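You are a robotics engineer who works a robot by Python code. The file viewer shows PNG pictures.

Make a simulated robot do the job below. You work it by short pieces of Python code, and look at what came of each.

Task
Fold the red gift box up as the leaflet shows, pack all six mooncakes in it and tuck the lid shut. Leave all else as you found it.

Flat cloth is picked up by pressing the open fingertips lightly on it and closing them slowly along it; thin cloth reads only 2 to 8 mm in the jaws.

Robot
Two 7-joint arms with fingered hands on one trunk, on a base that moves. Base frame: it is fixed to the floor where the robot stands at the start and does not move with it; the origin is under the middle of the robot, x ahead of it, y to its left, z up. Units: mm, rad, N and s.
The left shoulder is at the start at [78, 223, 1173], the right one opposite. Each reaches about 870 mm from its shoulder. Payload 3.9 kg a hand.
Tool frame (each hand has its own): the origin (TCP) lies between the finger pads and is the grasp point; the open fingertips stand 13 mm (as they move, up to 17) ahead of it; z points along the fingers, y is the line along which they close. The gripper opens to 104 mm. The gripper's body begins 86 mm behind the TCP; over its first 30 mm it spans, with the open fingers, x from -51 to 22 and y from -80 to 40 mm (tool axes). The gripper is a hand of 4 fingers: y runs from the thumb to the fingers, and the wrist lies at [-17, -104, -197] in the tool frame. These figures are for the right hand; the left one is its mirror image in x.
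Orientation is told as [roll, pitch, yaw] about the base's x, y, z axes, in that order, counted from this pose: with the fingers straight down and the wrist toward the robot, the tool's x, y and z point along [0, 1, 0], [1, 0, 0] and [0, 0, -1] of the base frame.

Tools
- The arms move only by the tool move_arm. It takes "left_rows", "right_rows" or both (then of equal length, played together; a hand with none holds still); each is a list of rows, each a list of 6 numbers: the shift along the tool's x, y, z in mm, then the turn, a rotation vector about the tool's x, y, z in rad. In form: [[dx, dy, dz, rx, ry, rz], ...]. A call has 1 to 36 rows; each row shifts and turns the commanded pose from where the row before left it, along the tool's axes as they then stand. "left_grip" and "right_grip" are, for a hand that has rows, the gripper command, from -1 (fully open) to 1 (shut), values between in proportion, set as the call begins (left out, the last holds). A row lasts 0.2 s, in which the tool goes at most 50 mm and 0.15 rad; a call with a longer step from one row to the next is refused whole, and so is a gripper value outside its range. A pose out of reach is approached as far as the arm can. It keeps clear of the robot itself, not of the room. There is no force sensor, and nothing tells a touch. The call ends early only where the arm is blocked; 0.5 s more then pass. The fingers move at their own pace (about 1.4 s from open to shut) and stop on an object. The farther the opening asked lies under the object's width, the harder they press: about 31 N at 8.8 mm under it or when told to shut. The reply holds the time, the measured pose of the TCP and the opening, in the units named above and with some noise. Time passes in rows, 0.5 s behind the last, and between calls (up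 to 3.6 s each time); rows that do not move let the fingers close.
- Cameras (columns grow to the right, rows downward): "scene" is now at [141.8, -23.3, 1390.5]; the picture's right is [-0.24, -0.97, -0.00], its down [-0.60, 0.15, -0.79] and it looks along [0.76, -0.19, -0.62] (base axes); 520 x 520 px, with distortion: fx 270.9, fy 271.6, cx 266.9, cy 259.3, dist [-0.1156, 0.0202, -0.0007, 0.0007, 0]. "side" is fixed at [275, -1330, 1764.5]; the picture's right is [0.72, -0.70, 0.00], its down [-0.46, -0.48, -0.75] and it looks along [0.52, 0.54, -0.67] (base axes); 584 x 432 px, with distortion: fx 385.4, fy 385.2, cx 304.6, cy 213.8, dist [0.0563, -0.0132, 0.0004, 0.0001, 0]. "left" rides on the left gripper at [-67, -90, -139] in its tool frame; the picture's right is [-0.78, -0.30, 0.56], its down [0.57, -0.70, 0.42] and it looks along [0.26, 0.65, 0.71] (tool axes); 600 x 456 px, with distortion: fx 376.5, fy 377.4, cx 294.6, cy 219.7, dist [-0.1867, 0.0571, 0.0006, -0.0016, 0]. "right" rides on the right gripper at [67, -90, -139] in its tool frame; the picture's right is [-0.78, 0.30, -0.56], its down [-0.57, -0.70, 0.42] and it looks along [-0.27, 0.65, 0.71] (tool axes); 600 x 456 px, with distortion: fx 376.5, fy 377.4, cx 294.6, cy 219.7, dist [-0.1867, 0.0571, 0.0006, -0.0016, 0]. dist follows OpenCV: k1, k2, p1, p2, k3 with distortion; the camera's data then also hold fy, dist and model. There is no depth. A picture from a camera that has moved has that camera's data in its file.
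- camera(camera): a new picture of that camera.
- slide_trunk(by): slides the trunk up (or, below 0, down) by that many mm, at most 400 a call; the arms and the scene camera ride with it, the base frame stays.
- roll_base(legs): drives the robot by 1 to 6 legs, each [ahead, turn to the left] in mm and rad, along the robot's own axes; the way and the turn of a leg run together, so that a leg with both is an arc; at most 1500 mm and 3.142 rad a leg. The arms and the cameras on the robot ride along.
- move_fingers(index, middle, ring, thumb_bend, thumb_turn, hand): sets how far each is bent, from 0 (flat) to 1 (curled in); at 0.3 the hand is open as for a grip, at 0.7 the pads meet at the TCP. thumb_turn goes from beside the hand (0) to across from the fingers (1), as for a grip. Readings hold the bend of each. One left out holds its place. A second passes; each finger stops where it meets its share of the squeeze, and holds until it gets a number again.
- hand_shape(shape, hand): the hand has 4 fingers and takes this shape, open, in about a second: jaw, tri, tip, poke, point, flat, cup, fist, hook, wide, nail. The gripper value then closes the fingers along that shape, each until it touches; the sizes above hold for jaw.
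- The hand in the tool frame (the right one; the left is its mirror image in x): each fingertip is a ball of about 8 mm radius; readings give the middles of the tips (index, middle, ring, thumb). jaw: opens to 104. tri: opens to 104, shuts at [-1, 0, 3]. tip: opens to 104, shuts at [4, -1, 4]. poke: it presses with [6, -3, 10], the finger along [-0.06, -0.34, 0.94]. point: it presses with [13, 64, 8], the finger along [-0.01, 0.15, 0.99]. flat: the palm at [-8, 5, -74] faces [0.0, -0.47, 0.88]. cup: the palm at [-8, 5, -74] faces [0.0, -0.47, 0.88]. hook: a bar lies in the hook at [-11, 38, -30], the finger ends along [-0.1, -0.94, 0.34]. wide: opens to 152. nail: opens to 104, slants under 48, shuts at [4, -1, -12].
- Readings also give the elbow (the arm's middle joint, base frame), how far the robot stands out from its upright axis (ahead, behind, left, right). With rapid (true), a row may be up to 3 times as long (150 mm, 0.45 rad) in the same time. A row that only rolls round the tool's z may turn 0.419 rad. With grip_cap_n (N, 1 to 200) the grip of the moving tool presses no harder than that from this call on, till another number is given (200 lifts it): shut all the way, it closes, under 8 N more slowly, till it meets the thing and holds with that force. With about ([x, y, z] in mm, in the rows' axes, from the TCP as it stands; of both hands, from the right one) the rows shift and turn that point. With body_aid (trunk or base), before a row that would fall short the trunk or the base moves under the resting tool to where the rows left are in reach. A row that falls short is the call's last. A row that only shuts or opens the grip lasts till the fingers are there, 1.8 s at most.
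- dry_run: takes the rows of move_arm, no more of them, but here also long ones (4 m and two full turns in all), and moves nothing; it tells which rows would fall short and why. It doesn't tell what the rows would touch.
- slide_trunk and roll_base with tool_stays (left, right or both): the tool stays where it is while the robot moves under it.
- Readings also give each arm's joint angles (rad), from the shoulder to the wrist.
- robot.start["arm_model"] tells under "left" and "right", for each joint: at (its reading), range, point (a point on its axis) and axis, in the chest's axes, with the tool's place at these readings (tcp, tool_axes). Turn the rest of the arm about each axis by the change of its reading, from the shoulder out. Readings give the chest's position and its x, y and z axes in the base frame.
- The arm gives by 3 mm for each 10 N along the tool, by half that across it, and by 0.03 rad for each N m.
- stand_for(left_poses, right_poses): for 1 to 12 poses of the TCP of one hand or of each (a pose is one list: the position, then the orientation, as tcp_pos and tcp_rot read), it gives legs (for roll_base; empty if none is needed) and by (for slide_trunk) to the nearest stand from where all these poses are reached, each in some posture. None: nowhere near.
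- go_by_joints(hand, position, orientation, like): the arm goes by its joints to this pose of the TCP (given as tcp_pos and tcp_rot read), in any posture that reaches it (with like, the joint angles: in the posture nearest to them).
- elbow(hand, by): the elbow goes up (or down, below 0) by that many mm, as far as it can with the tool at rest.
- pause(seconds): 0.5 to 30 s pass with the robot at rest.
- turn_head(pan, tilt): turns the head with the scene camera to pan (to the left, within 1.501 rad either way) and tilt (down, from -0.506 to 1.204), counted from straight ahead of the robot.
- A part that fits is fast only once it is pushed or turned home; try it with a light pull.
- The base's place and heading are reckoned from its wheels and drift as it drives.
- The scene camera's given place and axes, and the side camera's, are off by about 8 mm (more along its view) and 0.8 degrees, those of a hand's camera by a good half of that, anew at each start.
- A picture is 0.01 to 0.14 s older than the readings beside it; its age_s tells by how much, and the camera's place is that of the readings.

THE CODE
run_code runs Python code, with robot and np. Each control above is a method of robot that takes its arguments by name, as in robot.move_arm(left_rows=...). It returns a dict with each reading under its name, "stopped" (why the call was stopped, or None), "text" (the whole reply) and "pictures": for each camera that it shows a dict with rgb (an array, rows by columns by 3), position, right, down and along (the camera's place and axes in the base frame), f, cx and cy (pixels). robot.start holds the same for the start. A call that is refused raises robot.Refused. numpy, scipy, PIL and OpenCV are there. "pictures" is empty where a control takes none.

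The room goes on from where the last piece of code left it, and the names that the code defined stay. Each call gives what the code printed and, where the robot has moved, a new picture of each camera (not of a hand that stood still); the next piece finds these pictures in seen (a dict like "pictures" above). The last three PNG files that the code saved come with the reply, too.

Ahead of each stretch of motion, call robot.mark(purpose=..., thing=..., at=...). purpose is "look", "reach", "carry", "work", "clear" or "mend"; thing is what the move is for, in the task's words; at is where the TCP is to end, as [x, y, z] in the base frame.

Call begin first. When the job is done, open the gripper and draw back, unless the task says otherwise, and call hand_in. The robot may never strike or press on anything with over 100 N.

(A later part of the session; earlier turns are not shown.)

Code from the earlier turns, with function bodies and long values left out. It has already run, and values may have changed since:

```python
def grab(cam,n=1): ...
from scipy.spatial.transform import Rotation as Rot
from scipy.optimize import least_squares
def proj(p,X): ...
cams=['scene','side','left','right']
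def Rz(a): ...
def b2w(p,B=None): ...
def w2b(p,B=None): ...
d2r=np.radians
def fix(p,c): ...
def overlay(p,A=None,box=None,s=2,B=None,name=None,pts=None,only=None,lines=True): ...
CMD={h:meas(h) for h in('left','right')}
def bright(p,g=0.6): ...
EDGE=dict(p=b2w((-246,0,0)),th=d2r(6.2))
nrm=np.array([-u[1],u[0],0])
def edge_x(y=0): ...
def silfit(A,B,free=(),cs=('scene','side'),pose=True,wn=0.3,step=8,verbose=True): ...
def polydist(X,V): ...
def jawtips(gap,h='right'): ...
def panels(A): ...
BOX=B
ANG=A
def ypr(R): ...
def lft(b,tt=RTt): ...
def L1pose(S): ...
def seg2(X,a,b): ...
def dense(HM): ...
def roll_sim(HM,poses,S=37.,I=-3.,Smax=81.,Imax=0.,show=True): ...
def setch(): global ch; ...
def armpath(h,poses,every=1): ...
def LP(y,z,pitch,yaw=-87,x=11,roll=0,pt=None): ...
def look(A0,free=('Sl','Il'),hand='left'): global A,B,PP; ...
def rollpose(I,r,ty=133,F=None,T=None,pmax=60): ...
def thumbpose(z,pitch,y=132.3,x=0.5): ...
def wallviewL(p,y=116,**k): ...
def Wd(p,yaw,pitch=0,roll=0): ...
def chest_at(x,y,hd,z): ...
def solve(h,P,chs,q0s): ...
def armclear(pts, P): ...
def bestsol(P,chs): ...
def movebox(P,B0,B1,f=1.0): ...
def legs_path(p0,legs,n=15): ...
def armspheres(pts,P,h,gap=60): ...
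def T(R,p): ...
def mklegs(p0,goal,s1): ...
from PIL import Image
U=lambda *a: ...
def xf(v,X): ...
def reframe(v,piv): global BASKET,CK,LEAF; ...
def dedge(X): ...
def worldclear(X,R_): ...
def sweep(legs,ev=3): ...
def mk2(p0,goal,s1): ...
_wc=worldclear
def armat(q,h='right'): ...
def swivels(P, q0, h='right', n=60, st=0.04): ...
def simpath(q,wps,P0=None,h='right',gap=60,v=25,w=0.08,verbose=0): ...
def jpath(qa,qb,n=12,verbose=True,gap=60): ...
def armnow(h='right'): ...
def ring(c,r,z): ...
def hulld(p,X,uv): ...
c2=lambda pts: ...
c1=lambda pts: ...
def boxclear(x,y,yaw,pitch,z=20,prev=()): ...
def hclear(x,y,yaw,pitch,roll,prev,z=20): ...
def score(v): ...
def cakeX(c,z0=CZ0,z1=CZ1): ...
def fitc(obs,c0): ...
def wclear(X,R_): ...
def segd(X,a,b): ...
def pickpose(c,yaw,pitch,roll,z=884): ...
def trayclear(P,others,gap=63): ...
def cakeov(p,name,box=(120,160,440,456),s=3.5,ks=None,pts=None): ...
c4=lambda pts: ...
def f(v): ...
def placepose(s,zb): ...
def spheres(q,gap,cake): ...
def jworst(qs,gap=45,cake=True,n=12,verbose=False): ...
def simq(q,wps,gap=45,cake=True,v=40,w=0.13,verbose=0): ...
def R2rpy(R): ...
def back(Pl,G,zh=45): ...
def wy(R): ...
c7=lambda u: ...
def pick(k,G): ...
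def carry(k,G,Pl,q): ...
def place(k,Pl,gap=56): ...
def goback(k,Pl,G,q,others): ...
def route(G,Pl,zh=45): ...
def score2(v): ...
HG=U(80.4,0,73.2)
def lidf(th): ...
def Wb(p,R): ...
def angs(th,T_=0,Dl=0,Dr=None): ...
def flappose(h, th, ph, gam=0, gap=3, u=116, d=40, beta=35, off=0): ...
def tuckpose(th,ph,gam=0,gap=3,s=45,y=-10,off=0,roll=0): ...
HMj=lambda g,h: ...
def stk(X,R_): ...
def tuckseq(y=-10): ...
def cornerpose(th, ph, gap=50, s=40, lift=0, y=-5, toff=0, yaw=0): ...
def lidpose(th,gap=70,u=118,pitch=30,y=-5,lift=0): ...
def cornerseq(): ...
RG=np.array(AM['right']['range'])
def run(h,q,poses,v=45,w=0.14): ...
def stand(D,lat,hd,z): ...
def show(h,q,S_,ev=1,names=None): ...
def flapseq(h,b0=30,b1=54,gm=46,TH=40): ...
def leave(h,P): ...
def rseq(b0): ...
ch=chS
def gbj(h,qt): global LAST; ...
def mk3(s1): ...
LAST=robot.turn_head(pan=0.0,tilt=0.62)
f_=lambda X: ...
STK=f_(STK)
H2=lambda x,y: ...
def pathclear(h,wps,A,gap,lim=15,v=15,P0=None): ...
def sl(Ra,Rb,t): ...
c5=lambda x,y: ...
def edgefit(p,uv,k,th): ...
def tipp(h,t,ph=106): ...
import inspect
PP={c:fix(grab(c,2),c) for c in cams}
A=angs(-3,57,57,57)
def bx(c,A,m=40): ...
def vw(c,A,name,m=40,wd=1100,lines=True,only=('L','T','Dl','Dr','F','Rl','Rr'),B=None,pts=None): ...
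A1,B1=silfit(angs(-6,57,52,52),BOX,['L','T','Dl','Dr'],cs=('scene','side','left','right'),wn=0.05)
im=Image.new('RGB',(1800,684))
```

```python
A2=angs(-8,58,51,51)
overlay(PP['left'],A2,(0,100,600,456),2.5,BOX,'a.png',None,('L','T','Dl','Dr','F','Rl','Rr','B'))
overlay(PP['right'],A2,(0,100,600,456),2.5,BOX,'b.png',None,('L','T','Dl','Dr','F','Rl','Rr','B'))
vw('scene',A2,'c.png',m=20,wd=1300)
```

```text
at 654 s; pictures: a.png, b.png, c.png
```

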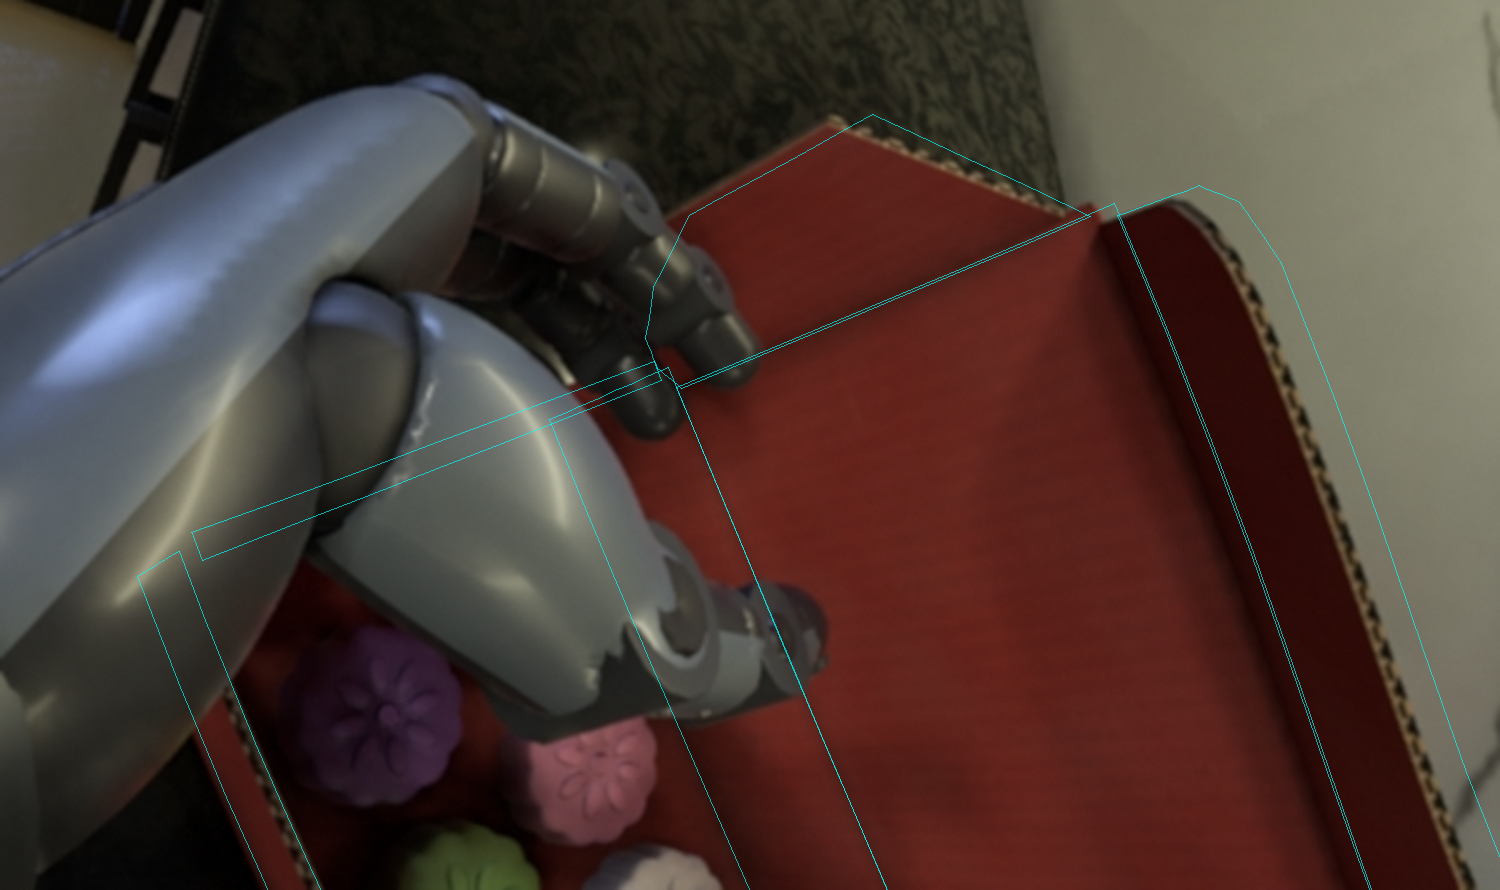

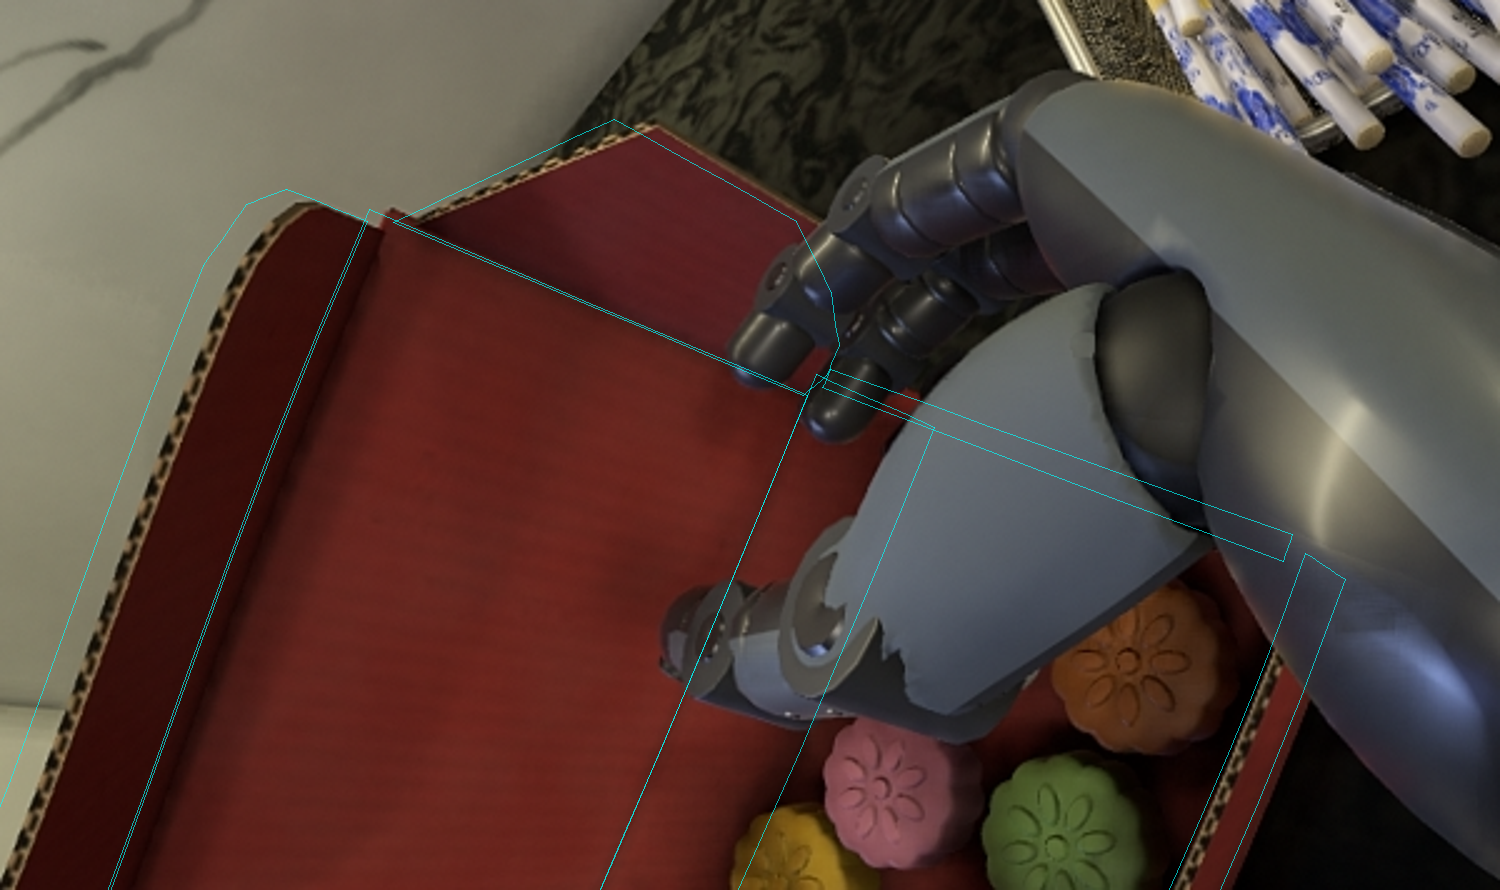

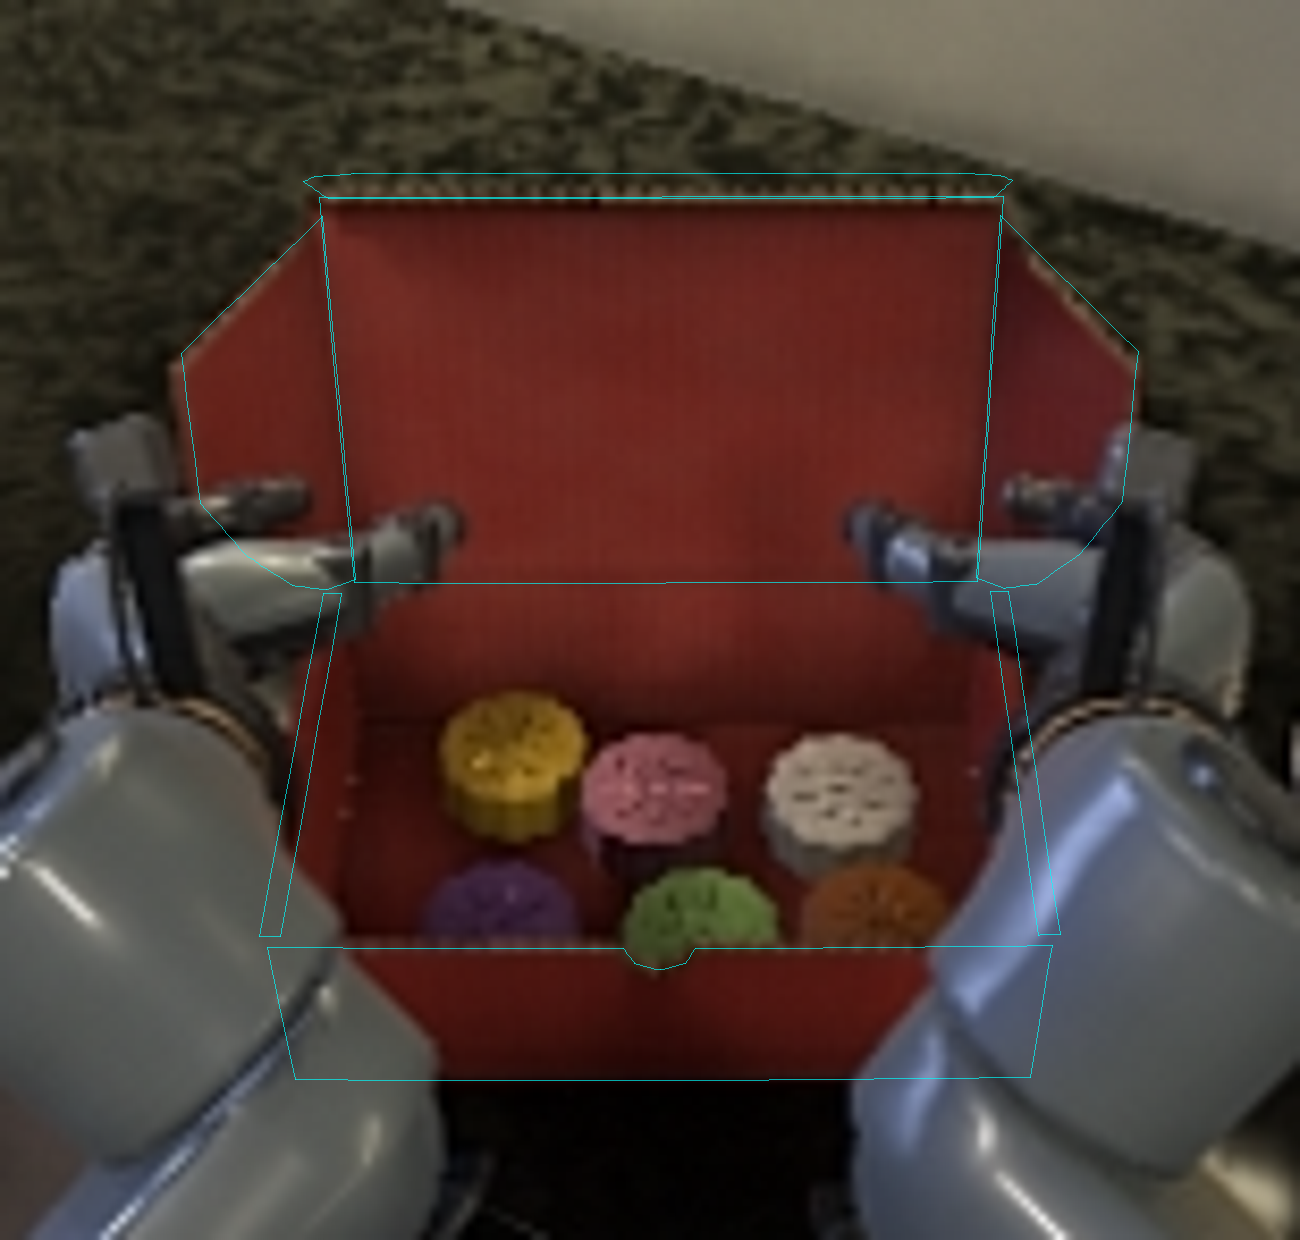

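```python
def lp(th,u,y): return HG+lidf(th)[0]*u+U(0,y,0)
def fp(th,ph,s,u,d):
    eu,n=lidf(th); return HG+U(0,113*s,0)+eu*u+(U(0,s,0)*np.cos(d2r(ph))+n*np.sin(d2r(ph)))*d
def tp_(th,T_,y,s=65): return lp(th,154.5,y)+lidf(th+T_)[0]*s
print(panels(A2)['T'].round(1), panels(A2)['F'].round(1)[:3], tp_(-8,58,0))
def ptfit(obs,x0,free,sig=None,camsd=0.3):
    # obs: (cam,uv,fn) fn(v)->point or (pointA,pointB); v dict with th,T,Dl,Dr,dx,dy,dyaw
    cs=sorted({o[0] for o in obs})
    def res(x):
        v=dict(x0); v.update(zip(free,x)); B=dict(c=BOX['c']+Rz(BOX['th'])@U(v['dx'],v['dy'],0),th=BOX['th']+d2r(v['dyaw'])); r=[]
        off={c:x[len(free)+2*i:len(free)+2*i+2] for i,c in enumerate(cs)}
        for c,uv,fn in obs:
            X=fn(v); p=PP[c]; uv=U(*uv)+off[c]*d2r(1)*p['f']
            if isinstance(X,tuple):
                pr=proj(p,b2w(X[0]+np.linspace(0,1,41)[:,None]*(X[1]-X[0]),B)); i=min(max(np.linalg.norm(pr-uv,axis=1).argmin(),1),39); t=pr[i+1]-pr[i-1]
                r.append((uv-pr[i])@U(-t[1],t[0])/np.linalg.norm(t))
            else: r+=list(proj(p,b2w(X,B))[0]-uv)
        return np.r_[r,x[len(free):]/camsd]
    s=least_squares(res,np.r_[[x0[k] for k in free],np.zeros(2*len(cs))],diff_step=None,x_scale=1.0)
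    v=dict(x0); v.update(zip(free,s.x)); sd=np.sqrt(np.diag(np.linalg.pinv(s.jac.T@s.jac)))
    print({k:(round(float(v[k]),1),round(float(e),1)) for k,e in zip(free,sd)},'cam',s.x[len(free):].round(2),'res',s.fun.round(1)); return v
def px(b,s): return lambda x,y:(x/s+b[0]-0.5,y/s+b[1]-0.5)
hp=px((0,100),2.5); b=bx('scene',A2,20); sp=px(b,1300/(b[2]-b[0]))
FR=lambda v:(U(-77.5,-110,72),U(-77.5,110,72))
TE=lambda v:(tp_(v['th'],v['T'],-85),tp_(v['th'],v['T'],85))
obs=[('left',hp(835,120),lambda v:fp(v['th'],v['Dl'],1,123.5,63.5)),('left',hp(1095,207),lambda v:lp(v['th'],154.5,113)),('left',hp(1255,295),TE),('left',hp(1400,700),TE),('left',hp(230,700),FR),('left',hp(305,880),FR),
('right',hp(655,126),lambda v:fp(v['th'],v['Dr'],-1,123.5,63.5)),('right',hp(390,211),lambda v:lp(v['th'],154.5,-113)),('right',hp(232,295),TE),('right',hp(72,720),TE),('right',hp(1278,665),FR),('right',hp(1185,885),FR),
('scene',sp(170,370),lambda v:fp(v['th'],v['Dl'],1,123.5,63.5)),('scene',sp(1141,370),lambda v:fp(v['th'],v['Dr'],-1,123.5,63.5)),('scene',sp(450,191),TE),('scene',sp(880,191),TE),('scene',sp(400,941),FR),('scene',sp(880,941),FR)]
X0=dict(th=-6,T=58,Dl=51,Dr=51,dx=0,dy=0,dyaw=0)
v=ptfit(obs,X0,list(X0))
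```

```text
[[ 102.2 -110.   225.6]
 [  63.9 -109.5  257.7]
 [  53.9 -104.   266.1]
 [  49.3  -91.   269.9]
 [  49.3   91.   269.9]
 [  53.9  104.   266.1]
 [  63.9  109.5  257.7]
 [ 102.2  110.   225.6]] [[ -78.2 -121.    -0.8]
 [ -78.2  121.    -0.8]
 [ -80.7  121.    71.7]] [ 52.1   0.  268. ]
{'th': (-5.3, 0.3), 'T': (57.7, 0.4), 'Dl': (52.2, 1.0), 'Dr': (51.8, 1.0), 'dx': (-4.8, 0.6), 'dy': (0.8, 1.1), 'dyaw': (-0.5, 0.3)} cam [ 0.3  0.1 -0.2  0.2  0.1  0.2] res [-0.1 -0.   1.   0.1  0.1 -0.3  0.5 -0.1  0.4 -0.  -0.5  0.5  0.1 -0.   0.1 -0.5  0.4 -0.2 -0.2  0.1  0.2  0.4 -0.1  0.2  1.2  0.3 -0.8  0.5  0.2  0.8]
at 654 s; pictures: none, as the robot has not moved
```

```python
FR=lambda v:(U(-80.7,-110,71.7),U(-80.7,110,71.7))
obs=[o if i not in(4,5,10,11,16,17) else (o[0],o[1],FR) for i,o in enumerate(obs)]
v=ptfit(obs,X0,list(X0))
print(RG, LAST['left_joint angles'])
print(len(STK), w2b(STK).round() if STK[:,2].mean()>500 else STK.round())
```

```text
{'th': (-4.2, 0.3), 'T': (56.9, 0.4), 'Dl': (51.7, 1.0), 'Dr': (51.3, 1.0), 'dx': (-1.3, 0.6), 'dy': (0.7, 1.1), 'dyaw': (-0.5, 0.3)} cam [ 0.4  0.1 -0.3  0.1  0.1  0.2] res [-0.2 -0.   1.3 -0.   0.1 -0.3  0.5 -0.1  0.5 -0.  -0.7  0.4  0.1 -0.   0.1 -0.5  0.3 -0.3 -0.2  0.1  0.1  0.3 -0.   0.3  1.4  0.2 -1.1  0.4  0.2  0.8]
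[[-1.2  3. ]
 [-0.4  2.6]
 [-2.6  2.6]
 [ 0.   2.5]
 [-2.9  2.9]
 [-2.   2. ]
 [-3.   3. ]] [0.194, 0.279, -0.55, 1.841, -0.422, -1.011, 2.616]
8 [[ -54. -196.   93.]
 [ -40. -199.   94.]
 [-109. -259.   93.]
 [ -92. -222.  126.]
 [ -74. -216.  118.]
 [ -94. -238.  118.]
 [ -38. -262.  103.]
 [-126. -325.  103.]]
at 654 s; pictures: none, as the robot has not moved
```

```python
BOX=dict(c=BOX['c']+Rz(BOX['th'])@U(-1.3,0.7,0),th=BOX['th']-d2r(0.35)); setch()
def frame(a,b):
    a=a/np.linalg.norm(a); b=b-a*(a@b); b/=np.linalg.norm(b); return np.c_[a,b,np.cross(a,b)]
def holdR(gap,psi,du,ph=105,d=38,lift=0):
    # right hand, lid upright: thumb ball on the flap's outer face, index ball behind the lid
    J=jawtips(gap); at=J[0]-J[3]; p_=d2r(ph); nt=d*np.sin(p_)-9.5*np.cos(p_); dx=nt+9.5+lift
    dy=np.sqrt(at@at-dx*dx-du*du); a=U(dx,dy,du); F=frame(a,U(0,0,-1)); F=Rot.from_rotvec(F[:,0]*d2r(psi)).as_matrix()@F
    return F@frame(at,U(0,0,1)).T,a
def mir(h,p,R): return (p,R) if h=='right' else (p*U(1,-1,1),np.diag([1,-1,1.])@R@np.diag([-1,1,1.]))
def hold(h,th,ph,gap=55,psi=30,du=15,u=112,d=38,off=0,back=0,up=0,R=None):
    R=holdR(gap,psi,du)[0] if R is None else R; p_=d2r(ph)
    f=U(-np.sin(p_),-np.cos(p_),0); o=U(np.cos(p_),-np.sin(p_),0); tip=U(back,-113,u+up)+f*d+o*(9.5+off)
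    M=Rot.from_rotvec([0,-d2r(th),0]).as_matrix()
    return Wb(*mir(h,HG+M@(tip-R@jawtips(gap)[3]),M@R))
qr=np.array(LAST['right_joint angles']); ql=np.array(LAST['left_joint angles'])
def minclr(h,P,gap,A,ks=('L','T','Dl','Dr','Rl','Rr','F'),skip=()):
    HM_=HMc(gap,h); X=w2b(P[0]+HM_[1]@P[1].T); best=(99,)
    for k in ks:
        d=polydist(X,panels(A)[k])-HM_[2]
        for n_,dd in zip(HM_[0],d):
            if dd<best[0] and (n_,k[0]) not in skip: best=(round(dd,1),n_,k)
    return best
import functools
HMc=functools.lru_cache(None)(lambda g,h:HMj(g,h))
for gap in(48,56,66):
  for du in(0,18):
    for psi in(-20,0,20,40,60):
        try: R,a=holdR(gap,psi,du)
        except Exception as e: continue
        if np.isnan(a).any(): continue
        sk=(('thumbtip','D'),('indextip','L'))
        c=[minclr('right',hold('right',-4,p,gap,psi,du),gap,angs(-4,57,p),skip=sk) for p in(55,80,105)]
        P=hold('right',-4,105,gap,psi,du); P2=hold('right',48,105,gap,psi,du)
        r=run('right',qr,[P]); r2=run('right',r[0],[hold('right',t,105,gap,psi,du) for t in(10,25,40,50)])
        print(gap,du,psi,a.round(),'z',R[:,2].round(2),min(c),'wr',w2b(P[0]+P[1]@U(-17,-104,-197)).round(),r[1:3],r2[1:3],r2[0].round(1))
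```

```text
48 0 -20 [49. 43.  0.] z [ 0.2 -0.2 -0.9] (np.float64(-14.6), 'thenar', 'T') wr [ -37. -117.  386.] (0.39, 0.0) (0.73, 0.0) [ 0.7  0.8 -1.4  1.6 -1.  -1.   1.5]
48 0 0 [49. 43.  0.] z [ 0.  0. -1.] (np.float64(-14.4), 'thenar', 'T') wr [   9. -169.  392.] (0.39, 0.0) (0.71, 0.0) [ 0.4  0.8 -0.9  1.7 -0.9 -0.5  1.4]
48 0 20 [49. 43.  0.] z [-0.2  0.3 -0.9] (np.float64(1.3), 'thenar', 'T') wr [  53. -220.  375.] (0.39, 0.0) (0.74, 0.0) [ 0.4  0.8 -0.8  1.7 -0.2 -0.2  0.9]
48 0 40 [49. 43.  0.] z [-0.4  0.5 -0.8] (np.float64(7.8), 'index', 'L') wr [  90. -265.  335.] (0.38, 0.061) (0.75, 0.034) [ 0.9  1.1 -1.1  1.8  1.8 -0.1 -0.4]
48 0 60 [49. 43.  0.] z [-0.6  0.7 -0.5] (np.float64(4.7), 'middletip', 'L') wr [ 114. -297.  278.] (0.01, 0.172) (0.0, 0.036) [ 1.2  1.  -1.8  1.3  0.6  0.7  1.2]
48 18 -20 [49. 39. 18.] z [ 0.4 -0.1 -0.9] (np.float64(-9.4), 'index', 'L') wr [ -78. -143.  359.] (0.37, 0.0) (0.77, 0.0) [ 0.6  0.8 -1.2  1.5 -1.5 -1.   1.9]
48 18 0 [49. 39. 18.] z [ 0.2  0.2 -0.9] (np.float64(-4.5), 'index', 'L') wr [ -37. -199.  366.] (0.38, 0.0) (0.26, 0.0) [-0.  -0.1 -0.   1.5 -1.3  0.4  0.8]
48 18 20 [49. 39. 18.] z [ 0.   0.4 -0.9] (np.float64(0.8), 'index', 'T') wr [   8. -250.  349.] (0.08, 0.0) (0.31, 0.0) [ 0.2  0.7 -0.6  1.7  0.1  0.1  0.4]
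48 18 40 [49. 39. 18.] z [-0.2  0.7 -0.7] (np.float64(4.7), 'index', 'L') wr [  50. -290.  310.] (0.31, 0.001) (0.9, 0.417) [ 0.5  0.9 -0.9  1.5  0.   0.5  0.9]
48 18 60 [49. 39. 18.] z [-0.4  0.8 -0.5] (np.float64(7.9), 'index', 'L') wr [  86. -314.  255.] (0.35, 0.115) (0.19, 0.037) [ 0.6  0.6 -0.7  1.  -0.5  1.   1.5]
56 0 -20 [49. 54.  0.] z [ 0.3 -0.2 -0.9] (np.float64(-14.3), 'thenar', 'T') wr [ -32. -126.  386.] (0.39, 0.0) (0.73, 0.0) [ 0.7  0.8 -1.3  1.6 -1.  -0.9  1.4]
56 0 0 [49. 54.  0.] z [ 0.  0. -1.] (np.float64(-15.0), 'thenar', 'T') wr [  20. -172.  392.] (0.38, 0.0) (0.72, 0.0) [ 0.5  0.8 -0.9  1.7 -0.8 -0.4  1.3]
56 0 20 [49. 54.  0.] z [-0.2  0.2 -0.9] (np.float64(-1.3), 'thenar', 'T') wr [  69. -218.  373.] (0.35, 0.029) (0.35, 0.717) [ 1.4  0.4 -0.9  0.4  1.8 -1.  -0.5]
56 0 40 [49. 54.  0.] z [-0.5  0.5 -0.8] (np.float64(7.4), 'thumb', 'Dr') wr [ 111. -258.  333.] (0.01, 0.107) (0.3, 0.001) [ 0.8  1.  -1.2  1.5 -0.2  0.2  1.4]
56 0 60 [49. 54.  0.] z [-0.6  0.6 -0.5] (np.float64(6.0), 'middletip', 'L') wr [ 139. -286.  276.] (0.09, 0.217) (0.09, 0.087) [ 1.4  0.9 -2.1  1.3  0.7  0.7  1.1]
56 18 -20 [49. 51. 18.] z [ 0.4 -0.1 -0.9] (np.float64(-9.8), 'index', 'T') wr [ -65. -156.  364.] (0.37, 0.0) (0.78, 0.0) [ 0.5  0.8 -1.1  1.5 -1.6 -0.8  1.9]
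56 18 0 [49. 51. 18.] z [ 0.2  0.2 -1. ] (np.float64(-4.4), 'index', 'L') wr [ -17. -205.  370.] (0.37, 0.01) (0.14, 0.002) [ 1.7  0.7 -2.4  1.9  2.5  1.4 -0.8]
56 18 20 [49. 51. 18.] z [-0.1  0.4 -0.9] (np.float64(1.7), 'index', 'L') wr [  34. -250.  352.] (0.15, 0.0) (0.3, 0.0) [ 0.4  0.8 -0.8  1.7  0.1  0.1  0.4]
56 18 40 [49. 51. 18.] z [-0.3  0.6 -0.7] (np.float64(5.7), 'index', 'L') wr [  81. -284.  312.] (0.26, 0.053) (0.4, 0.012) [ 0.5  0.8 -0.8  1.3 -0.5  0.6  1.4]
56 18 60 [49. 51. 18.] z [-0.5  0.7 -0.5] (np.float64(8.9), 'middletip', 'L') wr [ 117. -304.  256.] (0.34, 0.192) (0.04, 0.169) [ 1.1  0.9 -1.6  1.1  0.3  0.9  1.2]
66 0 -20 [49. 66.  0.] z [ 0.3 -0.2 -0.9] (np.float64(-14.7), 'thenar', 'T') wr [ -26. -132.  386.] (0.38, 0.0) (0.74, 0.0) [ 0.7  0.8 -1.3  1.6 -1.1 -0.8  1.4]
66 0 0 [49. 66.  0.] z [ 0.  0. -1.] (np.float64(-14.0), 'thenar', 'T') wr [  30. -173.  391.] (0.38, 0.0) (0.74, 0.0) [ 0.5  0.8 -1.   1.7 -0.7 -0.4  1.1]
66 0 20 [49. 66.  0.] z [-0.3  0.2 -0.9] (np.float64(-5.6), 'thenar', 'T') wr [  84. -213.  372.] (0.27, 0.064) (0.27, 0.777) [ 1.5  0.4 -1.4  0.3  2.3 -1.1 -0.7]
66 0 40 [49. 66.  0.] z [-0.5  0.4 -0.8] (np.float64(2.2), 'thenar', 'L') wr [ 129. -248.  331.] (0.03, 0.136) (0.02, 0.123) [ 1.1  1.1 -1.5  1.5  0.2  0.2  1.1]
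66 0 60 [49. 66.  0.] z [-0.7  0.5 -0.5] (np.float64(6.0), 'thumb', 'Dr') wr [ 159. -273.  273.] (0.23, 0.225) (0.21, 0.122) [ 0.8  0.7 -0.8  0.9 -0.9  1.   1.9]
66 18 -20 [49. 64. 18.] z [ 0.4 -0.  -0.9] (np.float64(-10.3), 'index', 'T') wr [ -52. -162.  368.] (0.37, 0.0) (0.79, 0.0) [ 0.5  0.8 -1.   1.5 -1.6 -0.7  1.8]
66 18 0 [49. 64. 18.] z [ 0.1  0.2 -1. ] (np.float64(-8.6), 'thenar', 'T') wr [   2. -206.  373.] (0.09, 0.0) (0.36, 0.0) [ 0.2  0.5 -0.5  1.6 -0.8  0.1  0.7]
66 18 20 [49. 64. 18.] z [-0.1  0.4 -0.9] (np.float64(2.2), 'index', 'L') wr [  57. -245.  354.] (0.17, 0.0) (0.35, 0.007) [ 0.5  0.9 -0.9  1.7  0.1  0.1  0.5]
66 18 40 [49. 64. 18.] z [-0.4  0.5 -0.7] (np.float64(6.4), 'index', 'L') wr [ 107. -274.  314.] (0.06, 0.198) (0.37, 0.002) [ 1.   1.  -1.4  1.5  0.3  0.4  0.9]
66 18 60 [49. 64. 18.] z [-0.6  0.6 -0.5] (np.float64(8.5), 'thumb', 'Dr') wr [ 144. -290.  257.] (0.26, 0.209) (0.02, 0.18) [ 1.4  0.8 -2.1  1.2  0.7  1.   1. ]
at 654 s; pictures: none, as the robot has not moved
```

```python
import types
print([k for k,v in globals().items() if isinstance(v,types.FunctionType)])
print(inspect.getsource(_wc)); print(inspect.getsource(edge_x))
P,pts=armat(qr,'right'); print(w2b(pts).round(), np.linalg.norm(pts[3]-pts[1]),np.linalg.norm(pts[5]-pts[3]))
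Image.fromarray(bright(PP['side'])['rgb']).resize((1168,864)).save('a.png')
```

```text
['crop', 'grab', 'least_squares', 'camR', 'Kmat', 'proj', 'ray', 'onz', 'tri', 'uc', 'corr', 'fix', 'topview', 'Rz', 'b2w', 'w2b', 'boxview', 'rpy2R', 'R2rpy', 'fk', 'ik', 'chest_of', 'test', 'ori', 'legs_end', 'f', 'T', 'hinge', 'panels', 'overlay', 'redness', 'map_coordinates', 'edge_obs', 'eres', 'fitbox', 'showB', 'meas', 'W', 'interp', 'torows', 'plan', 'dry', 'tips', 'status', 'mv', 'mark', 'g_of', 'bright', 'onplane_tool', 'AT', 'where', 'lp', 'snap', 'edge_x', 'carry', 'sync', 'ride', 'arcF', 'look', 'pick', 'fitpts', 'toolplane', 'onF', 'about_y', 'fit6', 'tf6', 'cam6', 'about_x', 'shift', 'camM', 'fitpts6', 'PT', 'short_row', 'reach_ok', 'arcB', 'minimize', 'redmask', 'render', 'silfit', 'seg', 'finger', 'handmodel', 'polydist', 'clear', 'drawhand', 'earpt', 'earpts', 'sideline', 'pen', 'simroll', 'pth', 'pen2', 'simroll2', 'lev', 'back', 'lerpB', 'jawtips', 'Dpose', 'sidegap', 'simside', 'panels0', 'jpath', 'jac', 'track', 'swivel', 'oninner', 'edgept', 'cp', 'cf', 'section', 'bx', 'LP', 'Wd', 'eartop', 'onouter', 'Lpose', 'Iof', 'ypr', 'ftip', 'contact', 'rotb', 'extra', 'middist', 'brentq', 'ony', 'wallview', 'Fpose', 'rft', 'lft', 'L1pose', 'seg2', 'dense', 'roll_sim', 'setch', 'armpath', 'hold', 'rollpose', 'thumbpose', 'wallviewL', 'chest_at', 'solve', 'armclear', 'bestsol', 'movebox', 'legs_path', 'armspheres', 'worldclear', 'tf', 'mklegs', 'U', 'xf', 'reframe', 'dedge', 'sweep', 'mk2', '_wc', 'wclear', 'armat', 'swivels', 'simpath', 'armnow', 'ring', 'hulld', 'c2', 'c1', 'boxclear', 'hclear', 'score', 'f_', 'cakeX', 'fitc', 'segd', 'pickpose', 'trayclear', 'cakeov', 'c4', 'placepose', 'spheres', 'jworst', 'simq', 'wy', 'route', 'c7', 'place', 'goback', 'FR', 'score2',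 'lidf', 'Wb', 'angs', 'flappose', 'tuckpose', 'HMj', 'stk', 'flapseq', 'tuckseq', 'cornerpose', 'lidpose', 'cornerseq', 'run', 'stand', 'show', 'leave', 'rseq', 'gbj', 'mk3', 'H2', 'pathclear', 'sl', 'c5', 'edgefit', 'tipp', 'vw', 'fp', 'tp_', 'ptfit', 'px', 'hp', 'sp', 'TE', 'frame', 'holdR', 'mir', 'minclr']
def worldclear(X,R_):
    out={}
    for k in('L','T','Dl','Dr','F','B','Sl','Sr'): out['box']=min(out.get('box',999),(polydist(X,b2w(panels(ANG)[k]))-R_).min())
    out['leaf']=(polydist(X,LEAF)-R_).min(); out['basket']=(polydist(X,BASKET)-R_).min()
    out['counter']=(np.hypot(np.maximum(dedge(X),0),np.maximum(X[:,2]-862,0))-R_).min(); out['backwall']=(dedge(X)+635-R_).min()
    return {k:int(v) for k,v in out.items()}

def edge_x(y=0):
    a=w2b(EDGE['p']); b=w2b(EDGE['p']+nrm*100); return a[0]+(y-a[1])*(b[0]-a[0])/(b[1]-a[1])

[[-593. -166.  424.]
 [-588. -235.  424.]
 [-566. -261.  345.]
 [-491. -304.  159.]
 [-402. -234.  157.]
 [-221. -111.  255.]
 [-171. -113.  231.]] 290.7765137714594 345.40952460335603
at 654 s; pictures: a.png
```

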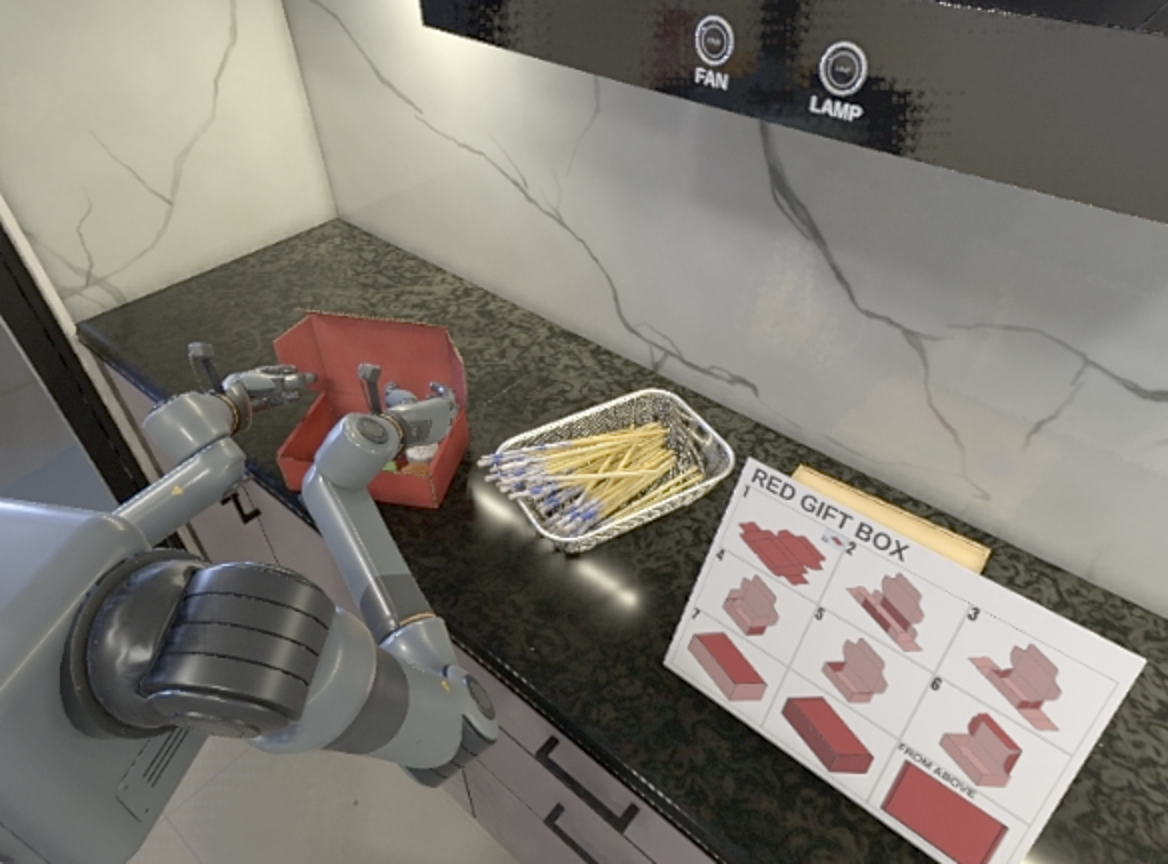

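```python
print(EDGE,nrm, dedge(U(102.9,-808.6,0)[None]))
print(robot.start['text'][:1800])
```

```text
{'p': array([ 486.9, -231.2,  862. ]), 'th': np.float64(0.08617945019765917)} [-0.1  1.   0. ] [432.2]
clock: 0.0
left_tcp_pos: [488.9, 45.6, 1002.5]
left_tcp_rot: [0.003, 0.0, 0.0]
left_finger_gap: 103.5
left_shape: jaw
left_bend: [0.3, 0.3, 0.3, 0.3, 0.98]
left_fingertips: [[-11.8, 58.5, 2.7], [10.5, 59.9, 4.2], [35.1, 60.1, -0.2], [-0.6, -60.2, 1.4]]
left_joint angles: [0.417, -0.133, -0.515, 2.149, -0.311, -2.004, 0.464]
left_elbow: [206.6, 163.2, 921.7]
right_tcp_pos: [453.1, -402.2, 978.2]
right_tcp_rot: [0.0, 0.0, 0.001]
right_finger_gap: 103.7
right_shape: jaw
right_bend: [0.3, 0.3, 0.3, 0.3, 0.98]
right_fingertips: [[11.8, 59.2, 3.5], [-10.7, 60.1, 4.2], [-34.9, 58.9, 0.2], [-0.7, -59.9, 0.9]]
right_joint angles: [-0.616, 1.388, 0.543, 2.349, 1.126, -1.052, 0.588]
right_elbow: [10.4, -506.0, 1143.6]
trunk travel left (down, up): [-624.0, 316.0]
robot x, y, heading: [-2.6, -0.3, 0.0]
stands out: [566.0, 235.0, 291.0, 576.0]
chest position: [-0.7, 0.1, 1170.8]
chest axes: [[1.0, 0.0, -0.0001], [0.0, 1.0, 0.0002], [0.0001, -0.0002, 1.0]]
head pan, tilt: [-0.246, 0.663]
at 654 s; pictures: none, as the robot has not moved
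```

```python
PNL={p:{k:v for k,v in panels(angs(-4,57,p)).items() if k in('L','T','Dr')} for p in(55,80,105)}
def clr2(gap,R,u,d):
    HM_=HMc(gap,'right'); nm=np.array(HM_[0]); best=(99,)
    for p in PNL:
        P=hold('right',-4,p,gap,u=u,d=d,R=R); X=w2b(P[0]+HM_[1]@P[1].T)
        for k,V in PNL[p].items():
            dd=polydist(X,V)-HM_[2]
            if k=='L': dd[nm=='indextip']+=10; dd[nm=='middletip']+=8
            if k=='Dr': dd[nm=='thumbtip']+=10; dd[nm=='thumb']+=3
            i=dd.argmin()
            if dd[i]<best[0]: best=(round(float(dd[i]),1),str(nm[i]),k,p)
    return best
out=[]
import warnings; warnings.simplefilter('ignore')
for gap in(38,44,50,58,66):
  for du in(0,12,24,36):
    for psi in(10,20,30,40,50,60,75):
      for u,d in((112,38),(100,36)):
        R,a=holdR(gap,psi,du,d=d)
        if np.isnan(a).any() or a[1]<12 or u+du>146: continue
        c=clr2(gap,R,u,d); P=hold('right',-4,105,gap,u=u,d=d,R=R); wr=w2b(P[0]+P[1]@U(-17,-104,-197))
        if c[0]>4: out.append((wr[0],gap,du,psi,u,d,a.round(),c,wr.round(),R[:,2].round(2)))
for o in sorted(out,key=lambda o:o[0])[:40]: print(*o[1:])
```

```text
38 0 20 112 38 [49. 26.  0.] (4.6, 'thenar', 'T', 105) [  23. -216.  377.] [-0.1  0.3 -0.9]
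38 12 50 112 38 [49. 23. 12.] (4.3, 'indextip', 'Dr', 80) [  24. -300.  294.] [-0.2  0.8 -0.6]
38 12 40 100 36 [47. 26. 12.] (4.7, 'index', 'L', 105) [  25. -284.  307.] [-0.1  0.7 -0.7]
38 0 20 100 36 [47. 29.  0.] (4.8, 'index', 'L', 105) [  31. -219.  365.] [-0.2  0.3 -0.9]
38 12 60 112 38 [49. 23. 12.] (4.3, 'indextip', 'Dr', 80) [  36. -315.  265.] [-0.2  0.8 -0.5]
38 0 30 112 38 [49. 26.  0.] (5.8, 'index', 'L', 105) [  36. -243.  361.] [-0.2  0.5 -0.9]
44 12 30 100 36 [47. 37. 12.] (4.1, 'index', 'L', 105) [  39. -265.  329.] [-0.2  0.5 -0.8]
38 12 50 100 36 [47. 26. 12.] (6.0, 'index', 'L', 105) [  40. -303.  281.] [-0.2  0.8 -0.6]
44 24 50 100 36 [47. 31. 24.] (4.6, 'index', 'L', 105) [  40. -312.  260.] [-0.2  0.8 -0.6]
44 24 60 112 38 [49. 28. 24.] (5.4, 'index', 'L', 105) [  44. -321.  245.] [-0.2  0.9 -0.5]
38 0 30 100 36 [47. 29.  0.] (6.1, 'index', 'L', 105) [  47. -245.  348.] [-0.2  0.4 -0.9]
44 12 40 112 38 [49. 35. 12.] (5.3, 'index', 'L', 105) [  48. -284.  320.] [-0.2  0.6 -0.8]
38 0 40 112 38 [49. 26.  0.] (5.8, 'indextip', 'Dr', 80) [  48. -268.  339.] [-0.3  0.6 -0.8]
38 12 75 112 38 [49. 23. 12.] (4.3, 'indextip', 'Dr', 80) [  51. -328.  216.] [-0.3  0.9 -0.2]
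50 12 30 112 38 [49. 44. 12.] (4.3, 'index', 'L', 105) [  53. -263.  342.] [-0.2  0.5 -0.8]
50 24 40 100 36 [47. 41. 24.] (4.2, 'index', 'L', 105) [  53. -297.  288.] [-0.2  0.7 -0.7]
38 12 60 100 36 [47. 26. 12.] (6.5, 'indextip', 'Dr', 80) [  53. -317.  252.] [-0.3  0.8 -0.5]
50 36 60 100 36 [47. 31. 36.] (4.8, 'index', 'L', 105) [  55. -325.  214.] [-0.2  0.9 -0.4]
38 0 50 112 38 [49. 26.  0.] (5.8, 'indextip', 'Dr', 80) [  57. -290.  313.] [-0.3  0.7 -0.6]
44 12 40 100 36 [47. 37. 12.] (5.7, 'index', 'L', 105) [  58. -285.  307.] [-0.3  0.6 -0.8]
44 24 60 100 36 [47. 31. 24.] (6.2, 'index', 'L', 105) [  59. -322.  231.] [-0.3  0.8 -0.5]
38 0 40 100 36 [47. 29.  0.] (7.3, 'index', 'L', 105) [  60. -269.  326.] [-0.3  0.6 -0.8]
50 12 30 100 36 [47. 46. 12.] (4.6, 'index', 'L', 105) [  60. -263.  330.] [-0.2  0.5 -0.8]
44 0 30 112 38 [49. 37.  0.] (6.2, 'index', 'L', 105) [  61. -245.  359.] [-0.3  0.4 -0.9]
50 24 50 112 38 [49. 39. 24.] (5.6, 'index', 'L', 105) [  63. -309.  275.] [-0.3  0.8 -0.6]
44 12 50 112 38 [49. 35. 12.] (6.8, 'index', 'L', 105) [  64. -301.  294.] [-0.3  0.7 -0.6]
38 0 60 112 38 [49. 26.  0.] (4.6, 'ringtip', 'Dr', 105) [  64. -307.  283.] [-0.4  0.8 -0.5]
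44 24 75 112 38 [49. 28. 24.] (7.0, 'indextip', 'Dr', 80) [  67. -328.  198.] [-0.4  0.9 -0.2]
44 0 30 100 36 [47. 39.  0.] (6.4, 'index', 'L', 105) [  69. -245.  346.] [-0.3  0.4 -0.9]
38 12 75 100 36 [47. 26. 12.] (6.5, 'indextip', 'Dr', 80) [  69. -328.  203.] [-0.4  0.9 -0.2]
38 0 50 100 36 [47. 29.  0.] (7.1, 'middletip', 'Dr', 80) [  71. -290.  300.] [-0.4  0.7 -0.6]
50 12 40 112 38 [49. 44. 12.] (6.1, 'index', 'L', 105) [  73. -281.  320.] [-0.3  0.6 -0.8]
50 24 50 100 36 [47. 41. 24.] (6.0, 'index', 'L', 105) [  74. -309.  262.] [-0.3  0.7 -0.6]
44 12 50 100 36 [47. 37. 12.] (7.3, 'index', 'L', 105) [  75. -301.  281.] [-0.4  0.7 -0.6]
58 24 40 112 38 [49. 51. 24.] (5.0, 'index', 'L', 105) [  75. -290.  304.] [-0.3  0.6 -0.7]
58 12 30 112 38 [49. 55. 12.] (4.8, 'index', 'L', 105) [  75. -258.  343.] [-0.3  0.5 -0.8]
44 0 40 112 38 [49. 37.  0.] (7.5, 'index', 'L', 105) [  76. -267.  337.] [-0.4  0.5 -0.8]
44 12 60 112 38 [49. 35. 12.] (8.1, 'index', 'L', 105) [  78. -313.  264.] [-0.4  0.8 -0.5]
50 0 30 112 38 [49. 46.  0.] (6.3, 'index', 'L', 105) [  78. -243.  357.] [-0.3  0.4 -0.9]
58 36 50 100 36 [47. 46. 36.] (5.2, 'index', 'L', 105) [  79. -313.  247.] [-0.3  0.8 -0.6]
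at 654 s; pictures: none, as the robot has not moved
```

```python
def slerpP(P,Q,t): return (P[0]+(Q[0]-P[0])*t,P[1]@Rot.from_rotvec(Rot.from_matrix(P[1].T@Q[1]).as_rotvec()*t).as_matrix())
def atbox(h,p,R): s=U(1,1 if h=='right' else -1,1); return (b2w(U(*p)*s),R)
def seq(h,gap,psi,du,u,d,TH=46):
    H=lambda th,ph,**k:hold(h,th,ph,gap,psi,du,u,d,**k)
    S0=H(-4,52,off=14,up=10)
    P1=atbox(h,(-12,-178,235),slerpP(CMD[h],S0,0.55)[1])
    return [P1],[atbox(h,(66,-178,235),P1[1])],[S0]+[H(-4,p) for p in(55,80,105)]+[H(t,105) for t in np.linspace(6,TH,5)]
setch(); ch0=ch; fw=Rz(LAST['robot x, y, heading'][2])@U(1,0,0)
def simall(gap,psi,du,u,d,dx,dz,v=False):
    global ch
    res=[]
    for h,q in(('right',qr),('left',ql)):
        a,b_,c=seq(h,gap,psi,du,u,d); ch=ch0; r1=run(h,q,a)
        ch=(ch0[0]+fw*dx+U(0,0,dz),ch0[1]); r2=run(h,r1[0],c,v=25,w=0.1)
        wc={}
        for qq in r1[6][:0]+r2[6][::3]+[r2[0]]:
            P,pts=armat(qq,h); X,R_=armspheres(pts,P,h,gap); o=wclear(X,R_); o['stk']=round(stk(w2b(X),R_))
            for k in('stk','counter','hood','backwall','basket'): wc[k]=min(wc.get(k,999),o[k])
        res.append((h,r1[1:3],r2[1:6],r2[0].round(1).tolist(),wc))
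        if v:
            for qq in r2[6][::2]: print(h,qq.round(2),w2b(armat(qq,h)[1][3]).round())
        if h=='right':
            r3=run(h,r2[0],[cornerpose(46,57,lift=30,toff=25)]+cornerseq()[1:]); res.append(('tuck',r3[1:6],r3[0].round(1).tolist()))
    ch=ch0; return res
for prm in((44,30,0,112,38),(44,40,12,112,38),(50,35,6,112,38)):
    for dx,dz in((75,0),(75,60),(75,-60)):
        r=simall(*prm,dx,dz); print(prm,dx,dz); print('  ',r[0]); print('  ',r[1]); print('  ',r[2])
```

```text
(44, 30, 0, 112, 38) 75 0
   ('right', (0.4, 0.0), (0.49, 0.0, 405, 590, 0.22), [0.3, 1.0, -0.7, 2.0, 0.2, -0.3, 0.7], {'stk': 879, 'counter': 114, 'hood': 264, 'backwall': 249, 'basket': 59})
   ('tuck', (0.13, 0.0, 359, 470, 0.27), [0.3, 0.5, -1.2, 1.9, -0.6, -1.3, 1.5])
   ('left', (0.51, 0.0), (0.47, 0.0, 407, 593, 0.21), [0.2, 1.0, -0.7, 2.0, 0.4, -0.2, 0.5], {'stk': 999, 'counter': 114, 'hood': 489, 'backwall': 416, 'basket': 251})
(44, 30, 0, 112, 38) 75 60
   ('right', (0.4, 0.0), (0.61, 0.0, 437, 600, 0.23), [0.2, 0.8, -0.7, 1.9, 0.2, -0.2, 0.6], {'stk': 872, 'counter': 114, 'hood': 217, 'backwall': 249, 'basket': 59})
   ('tuck', (0.23, 0.0, 382, 479, 0.26), [0.1, 0.3, -1.0, 1.7, -0.9, -1.0, 1.4])
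   ('left', (0.51, 0.0), (0.59, 0.0, 438, 603, 0.21), [0.2, 0.9, -0.7, 1.9, 0.4, -0.2, 0.4], {'stk': 999, 'counter': 114, 'hood': 489, 'backwall': 416, 'basket': 251})
(44, 30, 0, 112, 38) 75 -60
   ('right', (0.4, 0.0), (0.39, 0.0, 380, 585, 0.22), [0.4, 1.1, -0.7, 2.1, 0.3, -0.3, 0.8], {'stk': 879, 'counter': 114, 'hood': 283, 'backwall': 249, 'basket': 59})
   ('tuck', (0.1, 0.0, 342, 468, 0.27), [0.6, 0.6, -1.3, 2.0, -0.4, -1.5, 1.6])
   ('left', (0.51, 0.0), (0.37, 0.0, 383, 589, 0.2), [0.3, 1.1, -0.6, 2.1, 0.5, -0.3, 0.6], {'stk': 999, 'counter': 114, 'hood': 489, 'backwall': 416, 'basket': 251})
(44, 40, 12, 112, 38) 75 0
   ('right', (0.39, 0.0), (0.13, 0.0, 441, 589, 0.61), [0.4, 1.1, -1.0, 2.0, 0.9, 0.2, 0.3], {'stk': 895, 'counter': 114, 'hood': 145, 'backwall': 240, 'basket': 54})
   ('tuck', (0.09, 0.0, 358, 472, 0.45), [0.0, 0.2, -0.9, 1.8, -0.8, -1.1, 1.2])
   ('left', (0.51, 0.0), (0.56, 0.037, 447, 593, 0.61), [0.2, 1.0, -0.5, 2.0, 2.0, -0.3, -0.9], {'stk': 999, 'counter': 114, 'hood': 535, 'backwall': 423, 'basket': 254})
(44, 40, 12, 112, 38) 75 60
   ('right', (0.39, 0.0), (0.18, 0.0, 469, 603, 0.55), [0.5, 1.1, -1.1, 1.8, 0.9, 0.3, 0.2], {'stk': 890, 'counter': 114, 'hood': 109, 'backwall': 240, 'basket': 54})
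   ('tuck', (0.07, 0.0, 381, 481, 0.43), [-0.2, -0.0, -0.7, 1.6, -1.1, -0.7, 1.2])
   ('left', (0.51, 0.0), (0.65, 0.055, 473, 607, 0.61), [0.2, 0.8, -0.4, 1.8, 2.1, -0.4, -1.2], {'stk': 999, 'counter': 114, 'hood': 525, 'backwall': 423, 'basket': 254})
(44, 40, 12, 112, 38) 75 -60
   ('right', (0.39, 0.0), (0.06, 0.0, 414, 581, 0.67), [0.4, 1.2, -0.8, 2.1, 0.9, 0.1, 0.3], {'stk': 900, 'counter': 114, 'hood': 171, 'backwall': 240, 'basket': 54})
   ('tuck', (0.02, 0.0, 342, 468, 0.44), [0.5, 0.6, -1.3, 2.0, -0.5, -1.5, 1.5])
   ('left', (0.51, 0.0), (0.43, 0.012, 420, 585, 0.71), [0.3, 1.2, -0.5, 2.1, 2.0, -0.2, -0.7], {'stk': 999, 'counter': 114, 'hood': 535, 'backwall': 423, 'basket': 254})
(50, 35, 6, 112, 38) 75 0
   ('right', (0.39, 0.0), (0.51, 0.0, 426, 609, 0.6), [0.4, 1.1, -0.9, 2.0, 0.7, -0.1, 0.4], {'stk': 874, 'counter': 114, 'hood': 207, 'backwall': 227, 'basket': 58})
   ('tuck', (0.1, 0.0, 361, 471, 0.32), [0.2, 0.4, -1.1, 1.8, -0.7, -1.2, 1.4])
   ('left', (0.51, 0.0), (0.48, 0.0, 428, 613, 0.34), [0.4, 1.2, -0.9, 2.0, 1.1, -0.1, 0.1], {'stk': 999, 'counter': 114, 'hood': 513, 'backwall': 410, 'basket': 244})
(50, 35, 6, 112, 38) 75 60
   ('right', (0.39, 0.0), (0.62, 0.0, 455, 621, 0.59), [0.4, 1.0, -0.9, 1.9, 0.8, -0.0, 0.2], {'stk': 870, 'counter': 114, 'hood': 157, 'backwall': 227, 'basket': 58})
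   ('tuck', (0.24, 0.0, 383, 480, 0.36), [-0.1, 0.1, -0.9, 1.6, -1.0, -0.9, 1.3])
   ('left', (0.51, 0.0), (0.58, 0.0, 456, 624, 0.35), [0.6, 1.2, -1.1, 1.9, 1.5, 0.1, -0.4], {'stk': 999, 'counter': 114, 'hood': 513, 'backwall': 410, 'basket': 244})
(50, 35, 6, 112, 38) 75 -60
   ('right', (0.39, 0.0), (0.41, 0.0, 402, 603, 0.61), [0.5, 1.2, -0.9, 2.1, 0.7, -0.1, 0.5], {'stk': 874, 'counter': 114, 'hood': 258, 'backwall': 227, 'basket': 58})
   ('tuck', (0.07, 0.0, 346, 468, 0.31), [0.6, 0.6, -1.3, 2.0, -0.4, -1.5, 1.5])
   ('left', (0.51, 0.0), (0.39, 0.0, 405, 607, 0.33), [0.5, 1.3, -0.8, 2.1, 1.0, -0.1, 0.3], {'stk': 999, 'counter': 114, 'hood': 513, 'backwall': 410, 'basket': 244})
at 654 s; pictures: none, as the robot has not moved
```

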